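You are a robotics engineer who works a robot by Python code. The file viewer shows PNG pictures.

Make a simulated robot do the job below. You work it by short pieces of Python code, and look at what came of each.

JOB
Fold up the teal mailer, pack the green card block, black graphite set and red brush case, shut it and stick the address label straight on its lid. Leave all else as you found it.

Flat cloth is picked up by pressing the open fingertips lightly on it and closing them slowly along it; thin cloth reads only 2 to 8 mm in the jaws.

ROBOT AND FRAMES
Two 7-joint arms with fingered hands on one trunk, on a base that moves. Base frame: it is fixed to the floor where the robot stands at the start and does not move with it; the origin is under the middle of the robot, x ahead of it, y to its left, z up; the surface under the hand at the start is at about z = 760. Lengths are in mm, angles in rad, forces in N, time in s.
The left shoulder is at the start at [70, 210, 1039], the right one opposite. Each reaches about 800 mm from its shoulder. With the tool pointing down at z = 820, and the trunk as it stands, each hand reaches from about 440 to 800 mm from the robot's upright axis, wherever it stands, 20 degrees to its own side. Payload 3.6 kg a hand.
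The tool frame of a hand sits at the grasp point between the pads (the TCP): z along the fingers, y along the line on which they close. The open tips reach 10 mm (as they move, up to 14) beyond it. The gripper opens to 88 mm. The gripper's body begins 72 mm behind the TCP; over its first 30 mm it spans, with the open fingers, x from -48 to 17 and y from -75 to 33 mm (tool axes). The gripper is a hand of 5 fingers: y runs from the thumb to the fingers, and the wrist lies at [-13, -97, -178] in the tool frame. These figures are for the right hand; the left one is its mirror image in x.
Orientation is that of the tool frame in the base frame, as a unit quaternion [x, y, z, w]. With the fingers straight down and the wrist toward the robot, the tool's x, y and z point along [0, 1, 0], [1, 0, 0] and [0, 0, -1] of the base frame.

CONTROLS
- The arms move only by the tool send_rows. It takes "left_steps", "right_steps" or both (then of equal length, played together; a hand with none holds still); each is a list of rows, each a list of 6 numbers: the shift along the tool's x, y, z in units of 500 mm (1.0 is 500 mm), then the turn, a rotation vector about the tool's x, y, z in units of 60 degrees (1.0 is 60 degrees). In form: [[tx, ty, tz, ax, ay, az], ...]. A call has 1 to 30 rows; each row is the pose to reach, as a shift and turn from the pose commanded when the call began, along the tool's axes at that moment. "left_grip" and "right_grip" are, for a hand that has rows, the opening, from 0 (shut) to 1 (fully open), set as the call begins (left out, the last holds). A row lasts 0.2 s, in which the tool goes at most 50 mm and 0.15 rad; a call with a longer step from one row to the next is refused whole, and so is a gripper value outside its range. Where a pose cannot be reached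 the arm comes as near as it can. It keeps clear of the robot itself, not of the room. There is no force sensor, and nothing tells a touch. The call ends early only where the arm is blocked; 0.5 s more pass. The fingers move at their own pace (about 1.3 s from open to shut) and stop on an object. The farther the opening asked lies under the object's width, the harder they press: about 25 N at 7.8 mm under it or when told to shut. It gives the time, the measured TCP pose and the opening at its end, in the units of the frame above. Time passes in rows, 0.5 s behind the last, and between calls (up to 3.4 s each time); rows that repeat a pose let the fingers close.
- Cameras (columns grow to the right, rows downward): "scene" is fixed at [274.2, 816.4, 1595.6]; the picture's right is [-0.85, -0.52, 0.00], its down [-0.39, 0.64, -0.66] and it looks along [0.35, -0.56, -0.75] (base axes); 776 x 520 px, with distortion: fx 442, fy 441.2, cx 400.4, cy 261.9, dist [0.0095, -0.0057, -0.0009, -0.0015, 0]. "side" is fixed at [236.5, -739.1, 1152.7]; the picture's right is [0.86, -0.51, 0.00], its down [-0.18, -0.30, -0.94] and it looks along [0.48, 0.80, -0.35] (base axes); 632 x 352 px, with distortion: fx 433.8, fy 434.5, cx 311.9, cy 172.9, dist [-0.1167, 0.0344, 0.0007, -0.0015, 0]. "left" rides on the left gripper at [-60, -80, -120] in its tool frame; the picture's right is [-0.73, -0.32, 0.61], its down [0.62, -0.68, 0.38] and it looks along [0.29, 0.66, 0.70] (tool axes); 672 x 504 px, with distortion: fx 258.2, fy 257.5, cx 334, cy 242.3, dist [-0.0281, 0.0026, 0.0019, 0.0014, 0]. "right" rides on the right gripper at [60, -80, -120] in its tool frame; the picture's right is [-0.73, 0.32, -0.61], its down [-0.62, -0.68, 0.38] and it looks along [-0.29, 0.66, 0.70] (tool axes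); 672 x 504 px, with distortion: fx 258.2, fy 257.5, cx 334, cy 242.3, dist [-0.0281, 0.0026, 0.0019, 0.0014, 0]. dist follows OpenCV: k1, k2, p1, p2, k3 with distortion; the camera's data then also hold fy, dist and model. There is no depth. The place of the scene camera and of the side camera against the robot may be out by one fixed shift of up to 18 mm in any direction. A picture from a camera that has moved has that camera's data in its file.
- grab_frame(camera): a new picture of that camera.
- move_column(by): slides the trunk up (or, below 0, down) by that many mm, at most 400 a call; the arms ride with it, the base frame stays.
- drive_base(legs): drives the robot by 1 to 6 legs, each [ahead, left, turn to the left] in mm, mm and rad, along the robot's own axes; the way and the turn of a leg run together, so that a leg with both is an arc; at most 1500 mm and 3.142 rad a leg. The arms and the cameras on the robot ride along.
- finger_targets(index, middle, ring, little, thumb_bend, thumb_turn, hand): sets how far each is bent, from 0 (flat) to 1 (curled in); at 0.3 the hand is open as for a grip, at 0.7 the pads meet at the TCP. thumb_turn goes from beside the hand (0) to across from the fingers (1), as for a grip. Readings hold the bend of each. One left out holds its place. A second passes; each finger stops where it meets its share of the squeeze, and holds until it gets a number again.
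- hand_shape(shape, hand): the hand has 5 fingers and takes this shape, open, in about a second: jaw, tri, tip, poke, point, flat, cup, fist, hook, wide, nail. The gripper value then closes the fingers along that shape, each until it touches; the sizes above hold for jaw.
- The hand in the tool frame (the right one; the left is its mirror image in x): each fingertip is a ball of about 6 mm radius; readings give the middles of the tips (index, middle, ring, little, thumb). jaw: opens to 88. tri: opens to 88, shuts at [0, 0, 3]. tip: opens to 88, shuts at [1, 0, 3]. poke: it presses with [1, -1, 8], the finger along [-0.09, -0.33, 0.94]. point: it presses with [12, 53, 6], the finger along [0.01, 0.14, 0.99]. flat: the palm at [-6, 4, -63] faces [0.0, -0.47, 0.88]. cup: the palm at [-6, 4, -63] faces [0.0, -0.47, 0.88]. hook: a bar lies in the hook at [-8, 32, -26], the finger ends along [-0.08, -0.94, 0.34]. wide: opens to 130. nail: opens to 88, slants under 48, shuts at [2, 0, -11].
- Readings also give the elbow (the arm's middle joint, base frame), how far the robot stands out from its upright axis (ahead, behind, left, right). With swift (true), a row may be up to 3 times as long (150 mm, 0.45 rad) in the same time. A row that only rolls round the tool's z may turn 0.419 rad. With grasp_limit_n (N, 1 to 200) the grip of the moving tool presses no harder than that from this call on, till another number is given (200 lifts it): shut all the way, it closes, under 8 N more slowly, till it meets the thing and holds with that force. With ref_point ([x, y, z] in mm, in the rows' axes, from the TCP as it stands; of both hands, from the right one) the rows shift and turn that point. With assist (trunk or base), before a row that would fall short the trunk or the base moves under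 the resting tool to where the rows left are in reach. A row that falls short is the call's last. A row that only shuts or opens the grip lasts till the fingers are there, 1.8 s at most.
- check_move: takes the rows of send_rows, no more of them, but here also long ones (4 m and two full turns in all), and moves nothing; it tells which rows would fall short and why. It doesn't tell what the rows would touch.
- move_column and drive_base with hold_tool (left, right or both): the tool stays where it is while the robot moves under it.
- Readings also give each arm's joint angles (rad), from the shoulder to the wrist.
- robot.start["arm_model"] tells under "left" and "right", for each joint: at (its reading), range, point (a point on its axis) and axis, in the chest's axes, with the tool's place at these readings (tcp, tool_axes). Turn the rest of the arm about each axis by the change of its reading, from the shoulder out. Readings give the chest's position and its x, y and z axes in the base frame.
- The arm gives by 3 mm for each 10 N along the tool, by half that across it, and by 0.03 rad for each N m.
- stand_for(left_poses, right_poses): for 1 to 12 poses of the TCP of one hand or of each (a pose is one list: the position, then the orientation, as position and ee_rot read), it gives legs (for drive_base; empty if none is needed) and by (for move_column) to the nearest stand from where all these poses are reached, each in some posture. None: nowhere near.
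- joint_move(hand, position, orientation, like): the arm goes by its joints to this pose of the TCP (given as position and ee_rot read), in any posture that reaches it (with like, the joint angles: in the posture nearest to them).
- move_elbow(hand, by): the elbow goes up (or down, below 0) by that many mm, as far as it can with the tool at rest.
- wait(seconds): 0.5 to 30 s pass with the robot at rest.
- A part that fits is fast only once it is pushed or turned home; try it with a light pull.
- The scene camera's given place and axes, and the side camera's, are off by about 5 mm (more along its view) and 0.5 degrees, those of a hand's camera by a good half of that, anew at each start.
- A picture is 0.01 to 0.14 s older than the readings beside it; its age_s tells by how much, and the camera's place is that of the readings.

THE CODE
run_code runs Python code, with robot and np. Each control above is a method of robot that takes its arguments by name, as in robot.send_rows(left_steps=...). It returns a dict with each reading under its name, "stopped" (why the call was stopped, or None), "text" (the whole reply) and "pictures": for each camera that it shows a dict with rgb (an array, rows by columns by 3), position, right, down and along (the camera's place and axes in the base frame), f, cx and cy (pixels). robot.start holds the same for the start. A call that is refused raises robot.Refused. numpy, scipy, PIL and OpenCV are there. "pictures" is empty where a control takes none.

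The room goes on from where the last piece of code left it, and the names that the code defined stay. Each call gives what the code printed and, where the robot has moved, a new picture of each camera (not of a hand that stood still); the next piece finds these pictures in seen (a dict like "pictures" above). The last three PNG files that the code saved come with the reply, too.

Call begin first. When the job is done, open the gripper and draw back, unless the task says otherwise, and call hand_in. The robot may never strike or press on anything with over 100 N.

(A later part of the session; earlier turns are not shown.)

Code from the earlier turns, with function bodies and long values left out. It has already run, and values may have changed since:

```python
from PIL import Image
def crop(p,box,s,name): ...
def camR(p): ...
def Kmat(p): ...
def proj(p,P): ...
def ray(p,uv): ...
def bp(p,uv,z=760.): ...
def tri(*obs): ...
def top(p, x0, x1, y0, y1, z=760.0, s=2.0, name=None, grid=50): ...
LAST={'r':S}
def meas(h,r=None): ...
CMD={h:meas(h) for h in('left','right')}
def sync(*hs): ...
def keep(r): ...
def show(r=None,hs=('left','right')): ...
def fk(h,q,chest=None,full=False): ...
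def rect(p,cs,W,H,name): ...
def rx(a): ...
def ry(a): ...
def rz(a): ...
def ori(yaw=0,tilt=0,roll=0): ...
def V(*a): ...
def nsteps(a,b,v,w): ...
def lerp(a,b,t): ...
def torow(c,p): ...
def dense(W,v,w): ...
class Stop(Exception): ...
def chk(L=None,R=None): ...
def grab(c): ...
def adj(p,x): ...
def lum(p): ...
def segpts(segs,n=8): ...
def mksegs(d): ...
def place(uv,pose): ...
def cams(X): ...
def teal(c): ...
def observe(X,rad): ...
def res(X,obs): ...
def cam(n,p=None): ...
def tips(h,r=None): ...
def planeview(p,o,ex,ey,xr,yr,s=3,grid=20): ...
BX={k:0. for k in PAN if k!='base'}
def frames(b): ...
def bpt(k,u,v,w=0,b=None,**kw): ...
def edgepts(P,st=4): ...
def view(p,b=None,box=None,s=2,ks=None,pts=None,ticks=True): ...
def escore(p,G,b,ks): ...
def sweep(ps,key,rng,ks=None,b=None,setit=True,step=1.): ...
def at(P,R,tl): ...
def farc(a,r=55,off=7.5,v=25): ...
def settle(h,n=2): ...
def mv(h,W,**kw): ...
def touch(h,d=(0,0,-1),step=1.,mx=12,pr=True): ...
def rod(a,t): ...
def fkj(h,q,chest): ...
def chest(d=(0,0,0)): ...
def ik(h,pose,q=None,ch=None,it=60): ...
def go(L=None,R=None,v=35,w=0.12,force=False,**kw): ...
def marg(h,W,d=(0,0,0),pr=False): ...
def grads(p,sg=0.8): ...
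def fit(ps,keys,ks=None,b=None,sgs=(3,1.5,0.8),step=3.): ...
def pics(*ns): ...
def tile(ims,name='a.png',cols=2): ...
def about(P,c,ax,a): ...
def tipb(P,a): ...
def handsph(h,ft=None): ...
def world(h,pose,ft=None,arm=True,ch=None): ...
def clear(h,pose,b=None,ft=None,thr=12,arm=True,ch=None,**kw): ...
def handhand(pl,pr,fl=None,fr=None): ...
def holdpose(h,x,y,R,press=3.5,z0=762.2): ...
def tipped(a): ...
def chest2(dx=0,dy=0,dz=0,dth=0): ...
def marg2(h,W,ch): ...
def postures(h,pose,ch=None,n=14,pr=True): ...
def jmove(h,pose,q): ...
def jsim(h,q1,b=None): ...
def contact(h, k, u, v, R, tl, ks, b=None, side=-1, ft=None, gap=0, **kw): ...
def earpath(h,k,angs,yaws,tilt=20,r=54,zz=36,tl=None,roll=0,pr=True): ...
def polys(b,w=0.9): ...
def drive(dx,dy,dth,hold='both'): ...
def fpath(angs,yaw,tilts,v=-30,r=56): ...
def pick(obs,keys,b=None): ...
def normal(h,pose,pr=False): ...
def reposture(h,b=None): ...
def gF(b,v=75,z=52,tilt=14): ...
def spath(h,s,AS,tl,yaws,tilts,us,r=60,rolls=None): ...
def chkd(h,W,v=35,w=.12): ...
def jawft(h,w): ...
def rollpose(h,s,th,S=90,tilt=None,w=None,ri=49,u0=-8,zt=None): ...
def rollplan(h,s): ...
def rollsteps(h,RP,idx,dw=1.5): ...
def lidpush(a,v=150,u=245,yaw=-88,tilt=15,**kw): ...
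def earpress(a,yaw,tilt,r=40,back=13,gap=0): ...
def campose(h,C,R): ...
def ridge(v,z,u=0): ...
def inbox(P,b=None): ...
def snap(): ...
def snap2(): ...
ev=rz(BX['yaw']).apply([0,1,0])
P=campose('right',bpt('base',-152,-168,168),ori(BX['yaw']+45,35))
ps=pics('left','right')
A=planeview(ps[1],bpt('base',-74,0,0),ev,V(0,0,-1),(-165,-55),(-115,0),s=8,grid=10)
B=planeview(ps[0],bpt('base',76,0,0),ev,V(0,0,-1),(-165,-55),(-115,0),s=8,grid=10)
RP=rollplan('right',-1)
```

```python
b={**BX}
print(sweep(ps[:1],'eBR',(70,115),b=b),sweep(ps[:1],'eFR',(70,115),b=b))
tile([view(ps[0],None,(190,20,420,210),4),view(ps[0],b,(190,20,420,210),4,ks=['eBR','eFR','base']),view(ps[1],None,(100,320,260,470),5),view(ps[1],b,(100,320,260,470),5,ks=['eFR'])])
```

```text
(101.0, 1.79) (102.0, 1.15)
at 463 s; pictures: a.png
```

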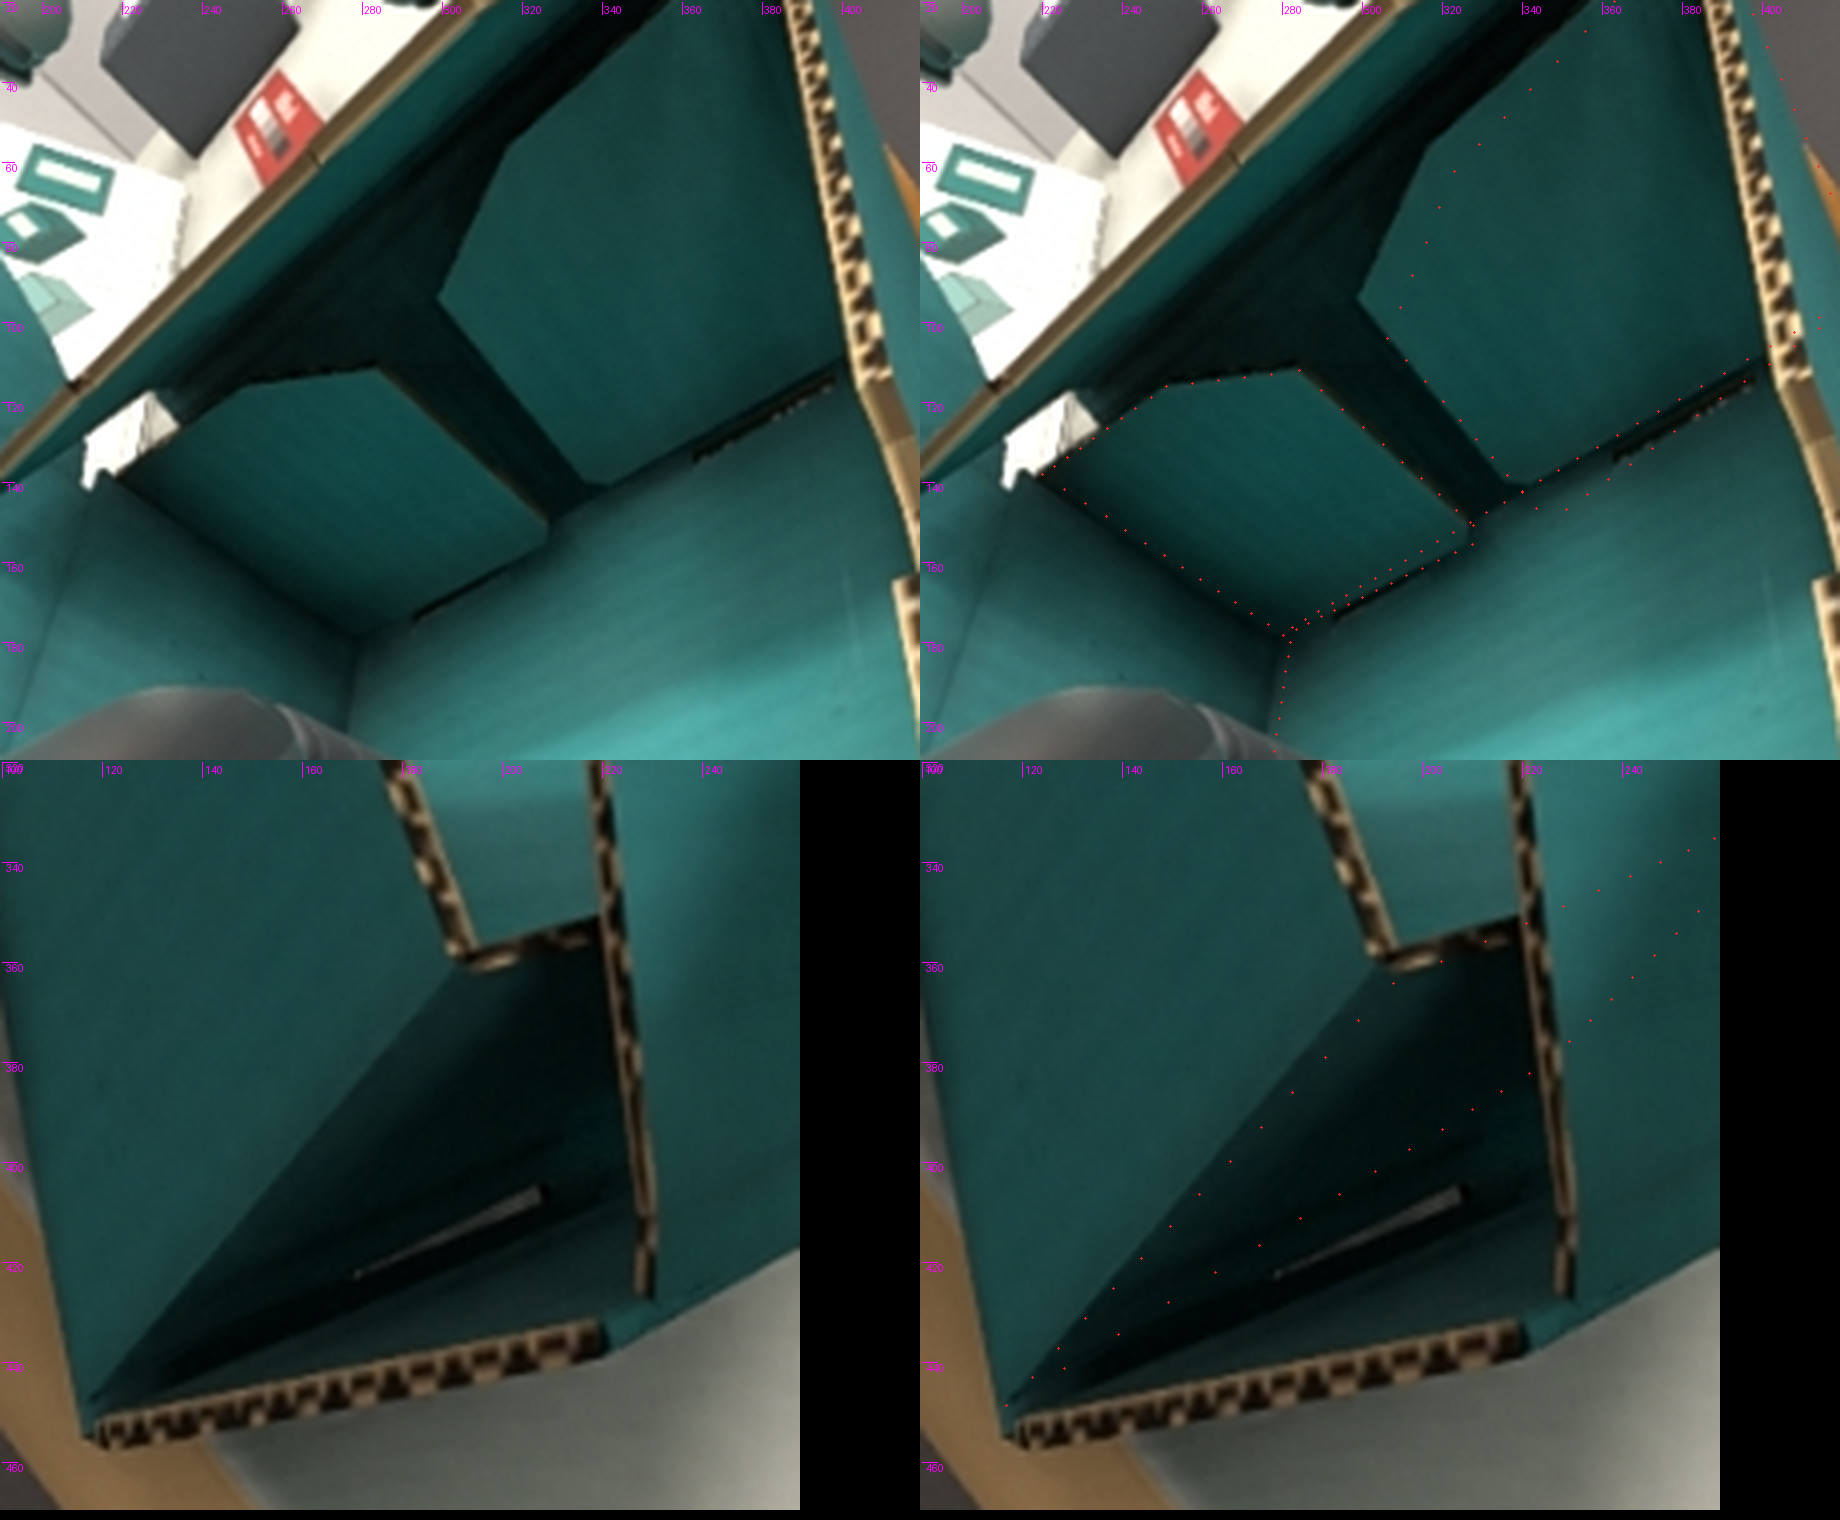

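```python
BX.update(eBR=100,eFR=93)
ev=rz(BX['yaw']).apply([0,1,0]); eu=rz(BX['yaw']).apply([1,0,0])
RP=rollplan('right',-1)
p,w,kw,t=RP[7]
A=(p[0]-ev*33+V(0,0,16),p[1]); A0=(A[0]-ev*12+V(0,0,70),p[1])
for q in (A0,A): print(clear('right',q,ft=jawft('right',58),thr=15),handhand(CMD['left'],q,None,jawft('right',58)))
for i in (7,9,11,15): print(handhand(CMD['left'],RP[i][0],None,jawft('right',RP[i][1])))
go(R=[(CMD['right'][0]+V(0,0,30),CMD['right'][1]),A0],v=30,rg=58/88)
go(R=A,v=15)
go(R=[(p[0]-ev*16+V(0,0,9),p[1]),(p[0]-ev*3+V(0,0,2),p[1])],v=6)
BX.update(SR=87)
ps=pics('left','right'); tile([view(ps[0],None,(190,0,430,210),4),view(ps[1],None,(150,100,450,380),3)])
```

```text
{} (142, 'index', 'index')
{'index:IR': 7, 'middle:IR': 8, 'thumb:SR': 10, 'thumb:TR': 10, 'ring:IR': 11, 'thumb:IR': 14} (95, 'index', 'index')
(60, 'index', 'index')
(52, 'index', 'middle')
(50, 'index', 'middle')
(63, 'index', 'middle')
at 468 s; pictures: scene, right, side, a.png
```

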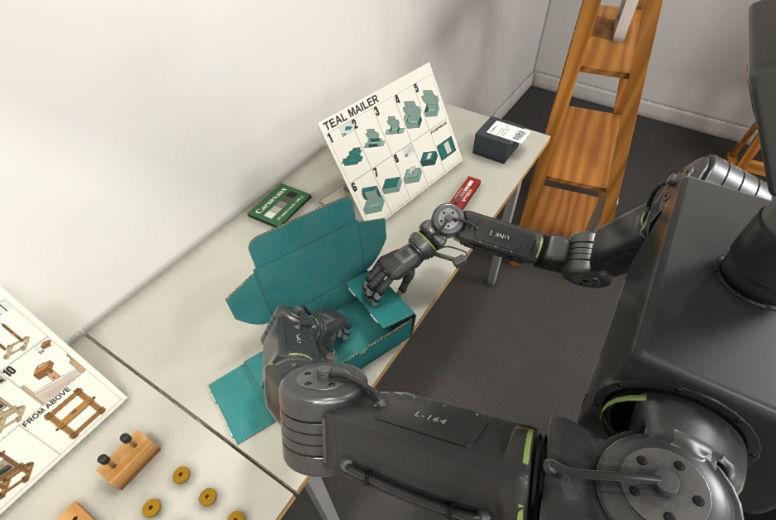

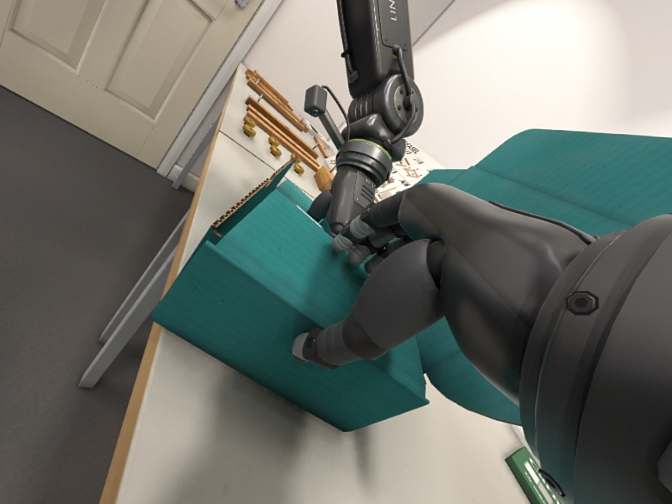

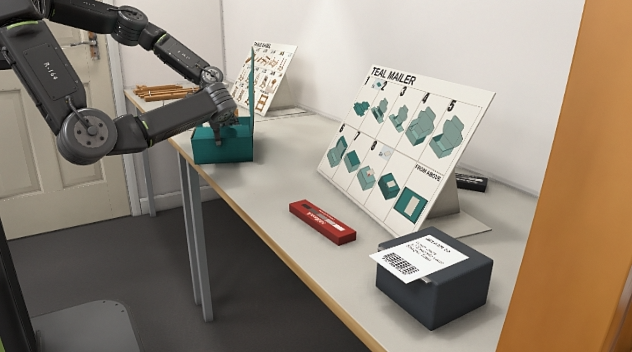

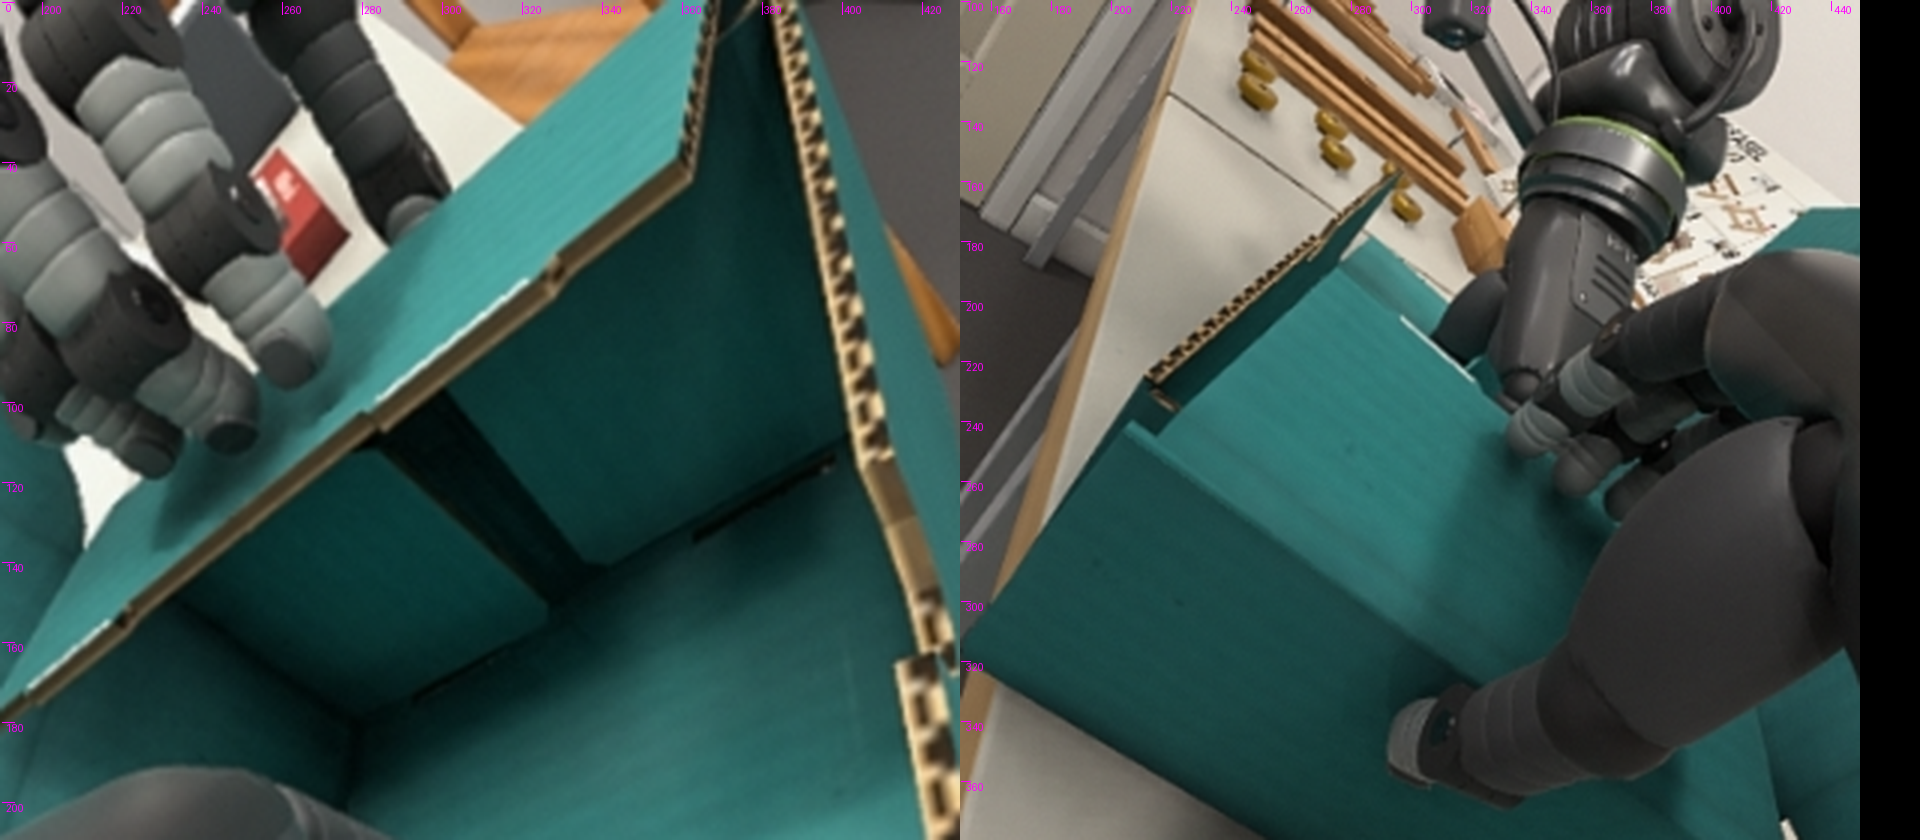

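```python
def rollsteps(h,RP,idx,dw=1.5,lim=12):
    for i in idx:
        p,w,kw,t=RP[i]
        r=mv(h,[p],v=5,w=.05,**{('lg' if h=='left' else 'rg'):(w+dw)/88},lim=lim)
        print(i,round(w),r[h+'_grip_width'],(meas(h)[0]-CMD[h][0]).round(1),r[h+'_bend']); BX.update(kw)
ims=[]
for idx in ([7,8],[9]):
    rollsteps('right',RP,idx)
    ps=pics('left','right'); ims+=[view(ps[0],None,(190,0,430,210),3.5),view(ps[1],None,(150,100,450,380),2.6)]
tile(ims)
```

```text
7 55 51.6 [ 0.8 -1.7  0. ] [0.46, 0.46, 0.47, 0.47, 0.47, 0.99]
8 53 55.6 [1.4 0.1 1.9] [0.44, 0.45, 0.45, 0.45, 0.45, 0.99]
9 49 41.8 [ 0.9 -0.9  0.1] [0.51, 0.51, 0.54, 0.54, 0.5, 1.0]
at 472 s; pictures: scene, right, side, a.png
```

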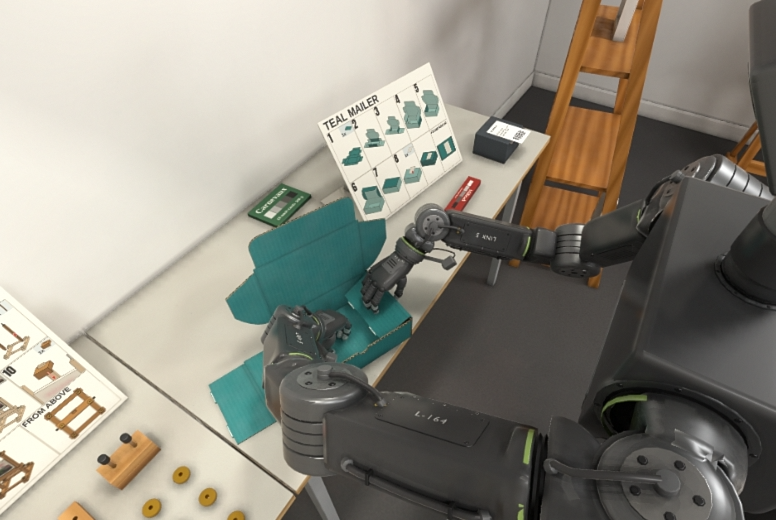

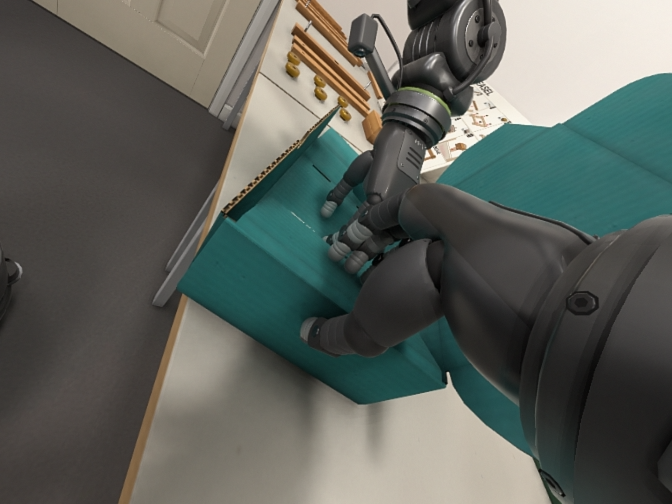

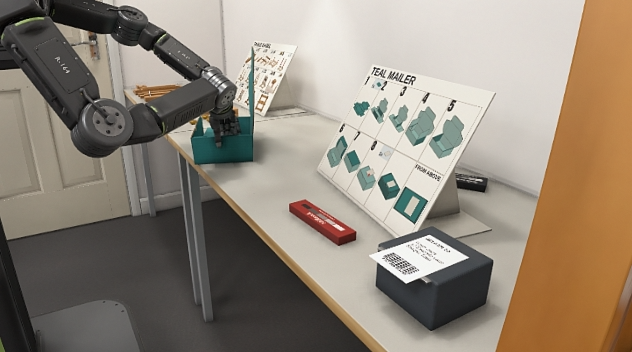

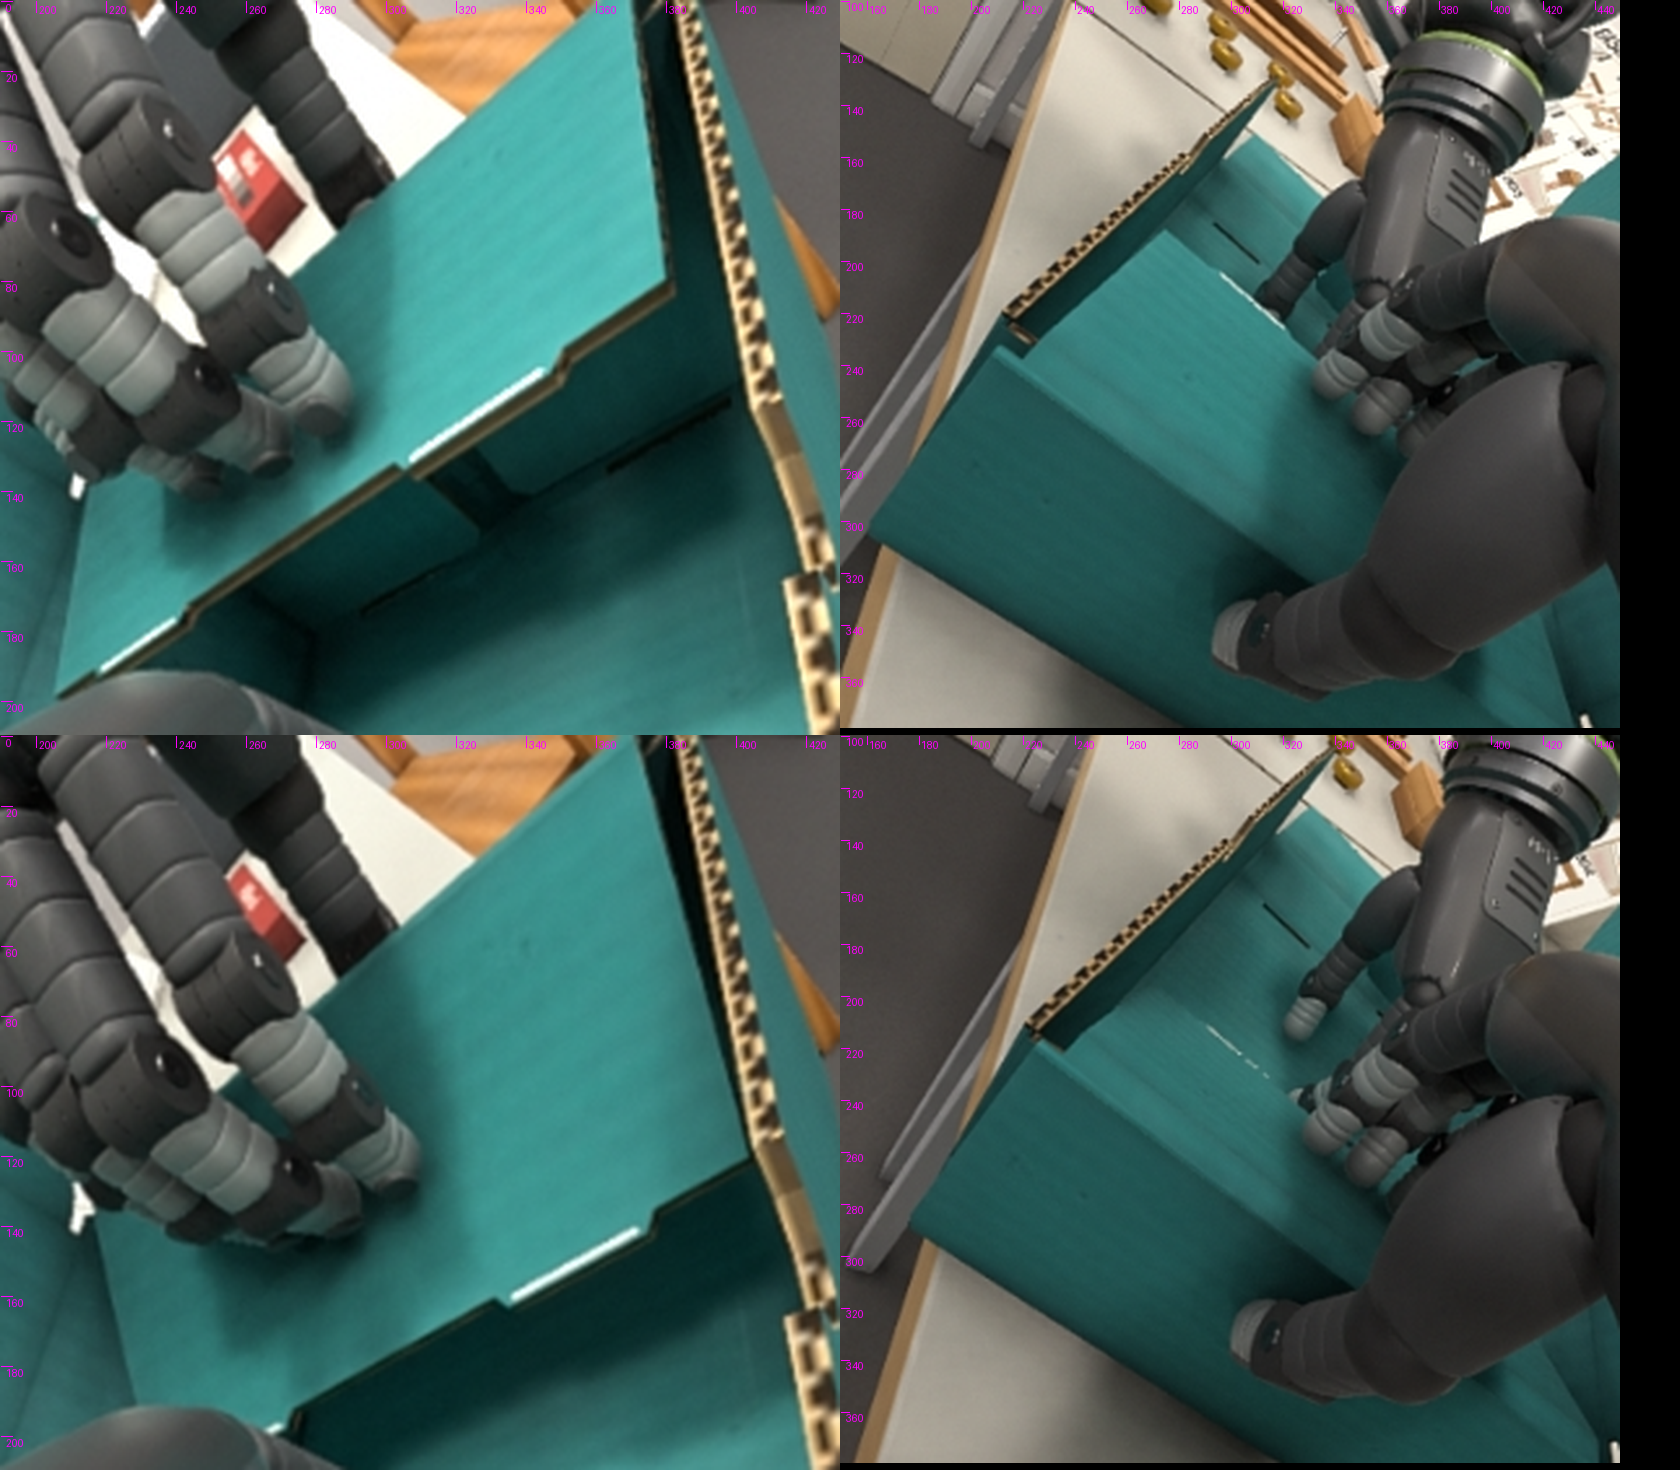

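```python
ims=[]
for idx in ([10],[11,12]):
    rollsteps('right',RP,idx)
    ps=pics('left','right'); ims+=[view(ps[0],None,(190,0,430,210),3.5),view(ps[1],None,(150,100,450,380),2.6)]
    b={**BX}; print(fit(ps,['SR','TR','IR'],['SR','TR','IR'],b=b,sgs=(1.5,.8)))
tile(ims)
```

```text
10 44 44.4 [-0.3  0.2  0.1] [0.49, 0.49, 0.52, 0.53, 0.51, 1.0]
{'SR': 89.6, 'TR': 66.7, 'IR': 71.6}
11 38 37.1 [-1.4  0.3  0.3] [0.54, 0.53, 0.56, 0.57, 0.54, 1.0]
12 30 28.9 [-0.8  1.2  0.2] [0.59, 0.57, 0.58, 0.61, 0.58, 1.0]
{'SR': 90.8, 'TR': 53.6, 'IR': 80.3}
at 475 s; pictures: scene, right, side, a.png
```

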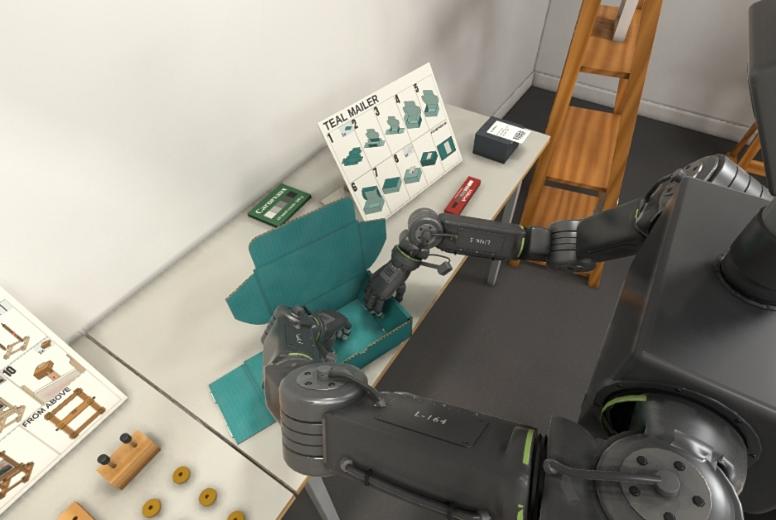

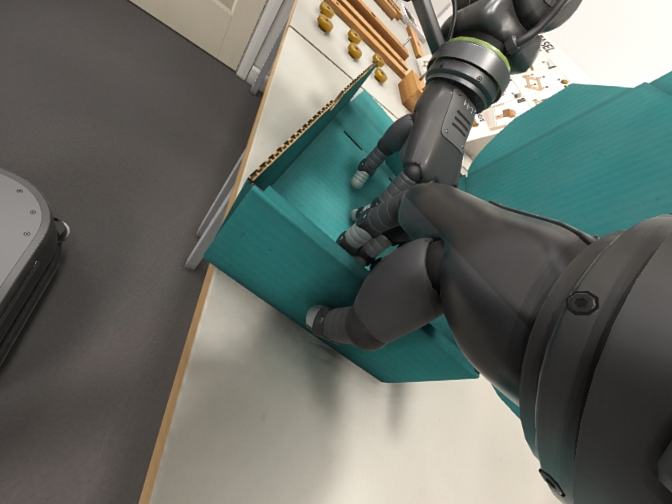

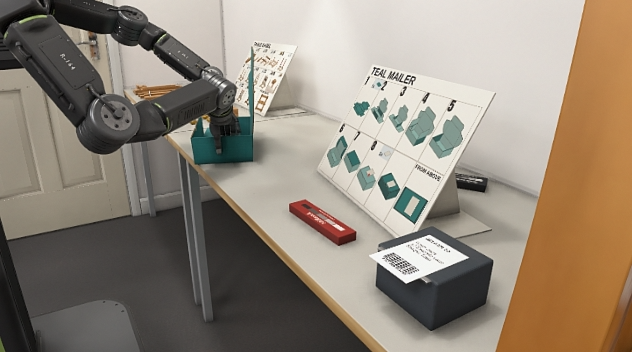

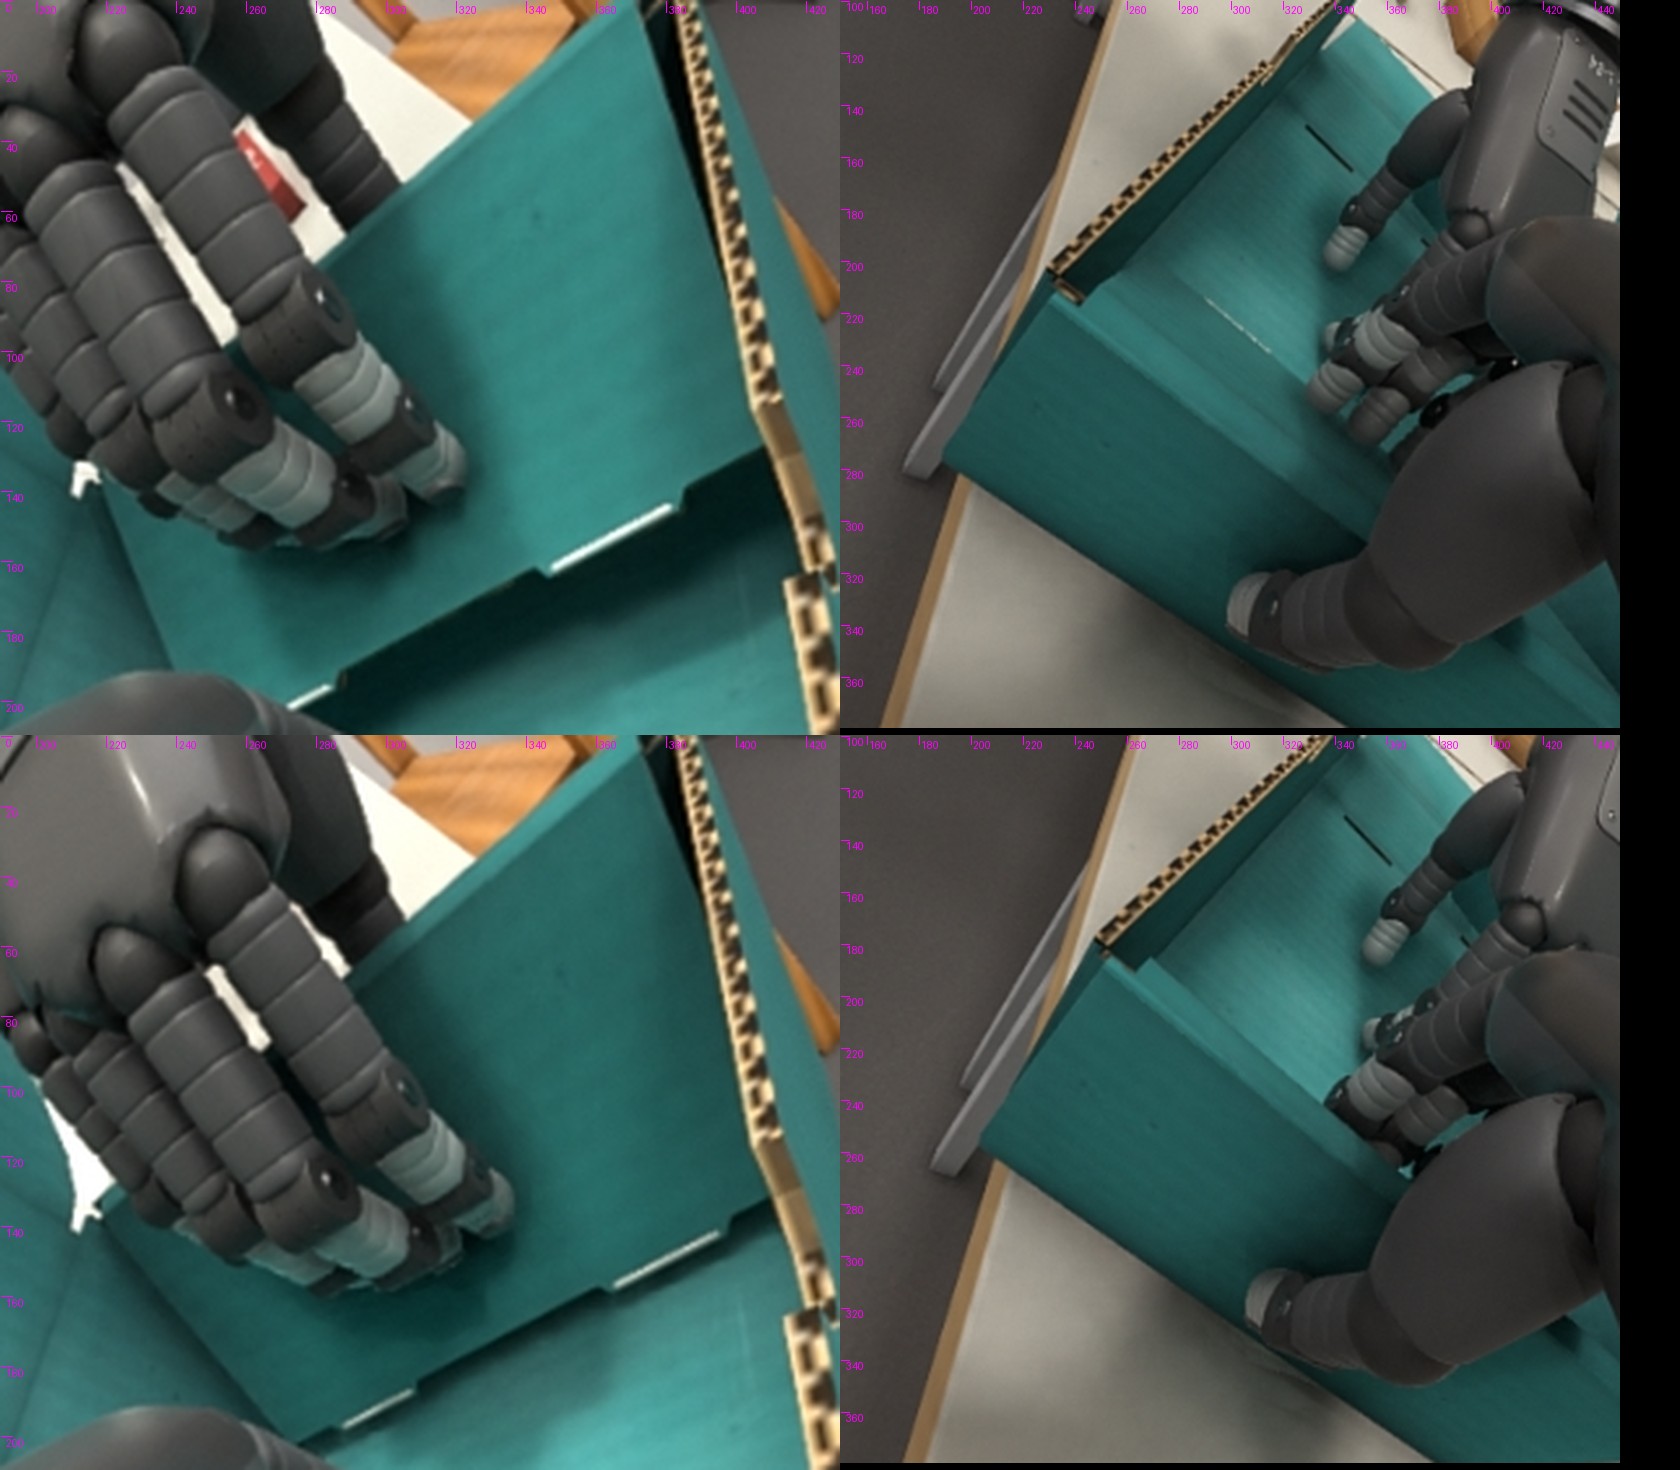

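```python
ims=[]
for idx in ([13,14],[15]):
    rollsteps('right',RP,idx,dw=0.5,lim=14)
    settle('right',3); print(LAST['r']['right_grip_width'])
    ps=pics('left','right'); ims+=[view(ps[0],None,(190,0,430,210),3.5),view(ps[1],None,(150,100,450,380),2.6)]
tile(ims)
```

```text
13 22 24.1 [ 0.7 -0.1  2.3] [0.6, 0.6, 0.6, 0.63, 0.61, 1.0]
14 14 23.4 [0.2 3.7 5.7] [0.6, 0.6, 0.6, 0.64, 0.61, 1.0]
23.4
15 9 23.4 [2.1 3.9 5.7] [0.59, 0.59, 0.6, 0.64, 0.61, 1.0]
22.8
at 479 s; pictures: scene, right, side, a.png
```

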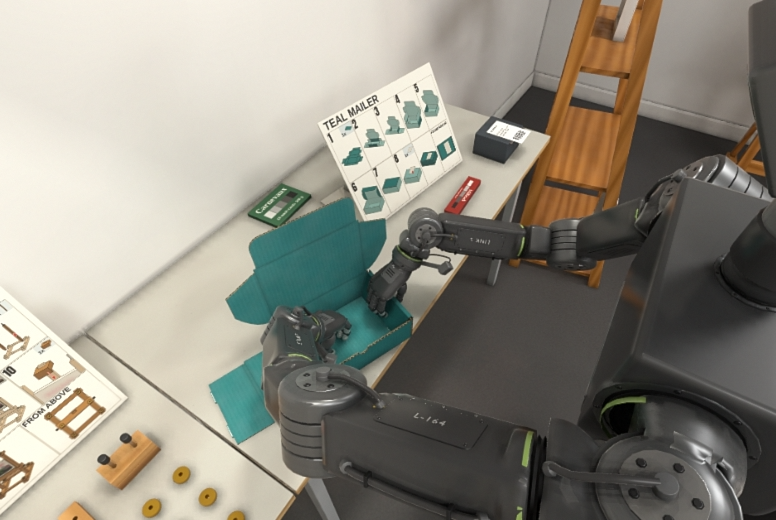

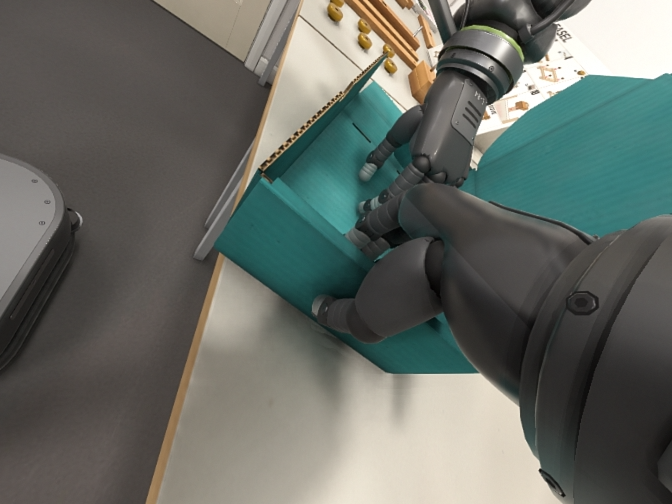

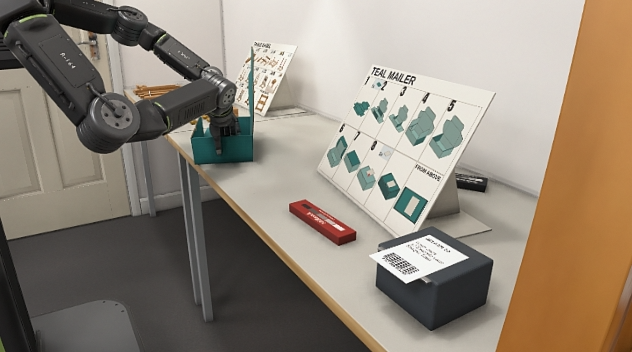

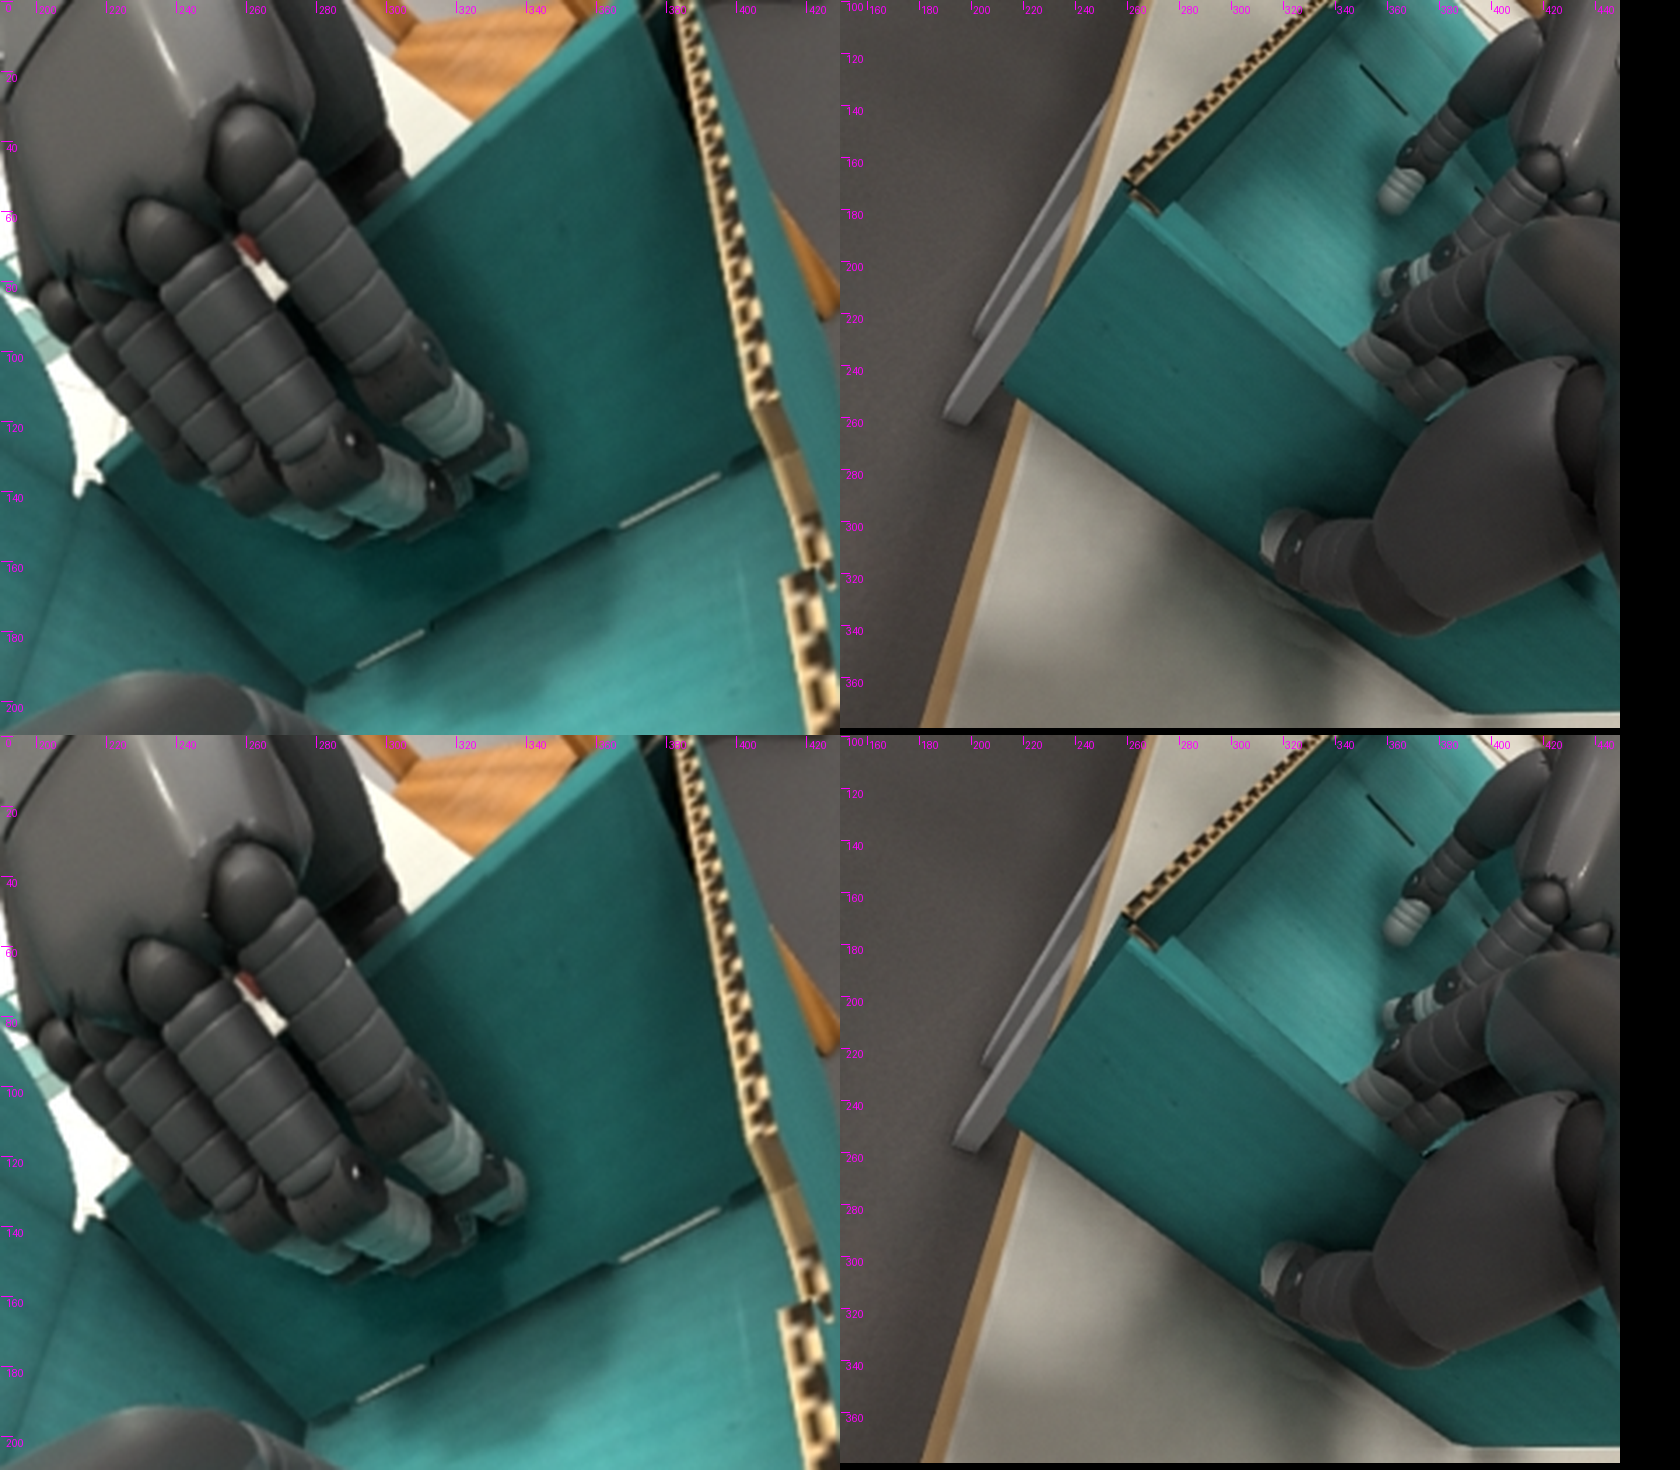

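```python
ims=[]
R_=CMD['right'][1]
print(inbox(meas('right')[0]),inbox(CMD['right'][0]))
for v,z in ((-113,33),(-114,36)):
    r=go(R=(bpt('base',-8,v,z),R_),v=3); settle('right',2)
    print(LAST['r']['right_grip_width'],(meas('right')[0]-CMD['right'][0]).round(1))
    ps=pics('left','right'); ims+=[view(ps[0],None,(190,0,430,210),3.5),view(ps[1],None,(150,100,450,380),2.6)]
tile(ims)
```

```text
[  -7.5 -113.8   33.2] [  -8.  -118.2   27.3]
21.2 [-0.   0.1  2. ]
21.1 [ 0.1  0.6 -0.6]
at 482 s; pictures: scene, side, a.png
```

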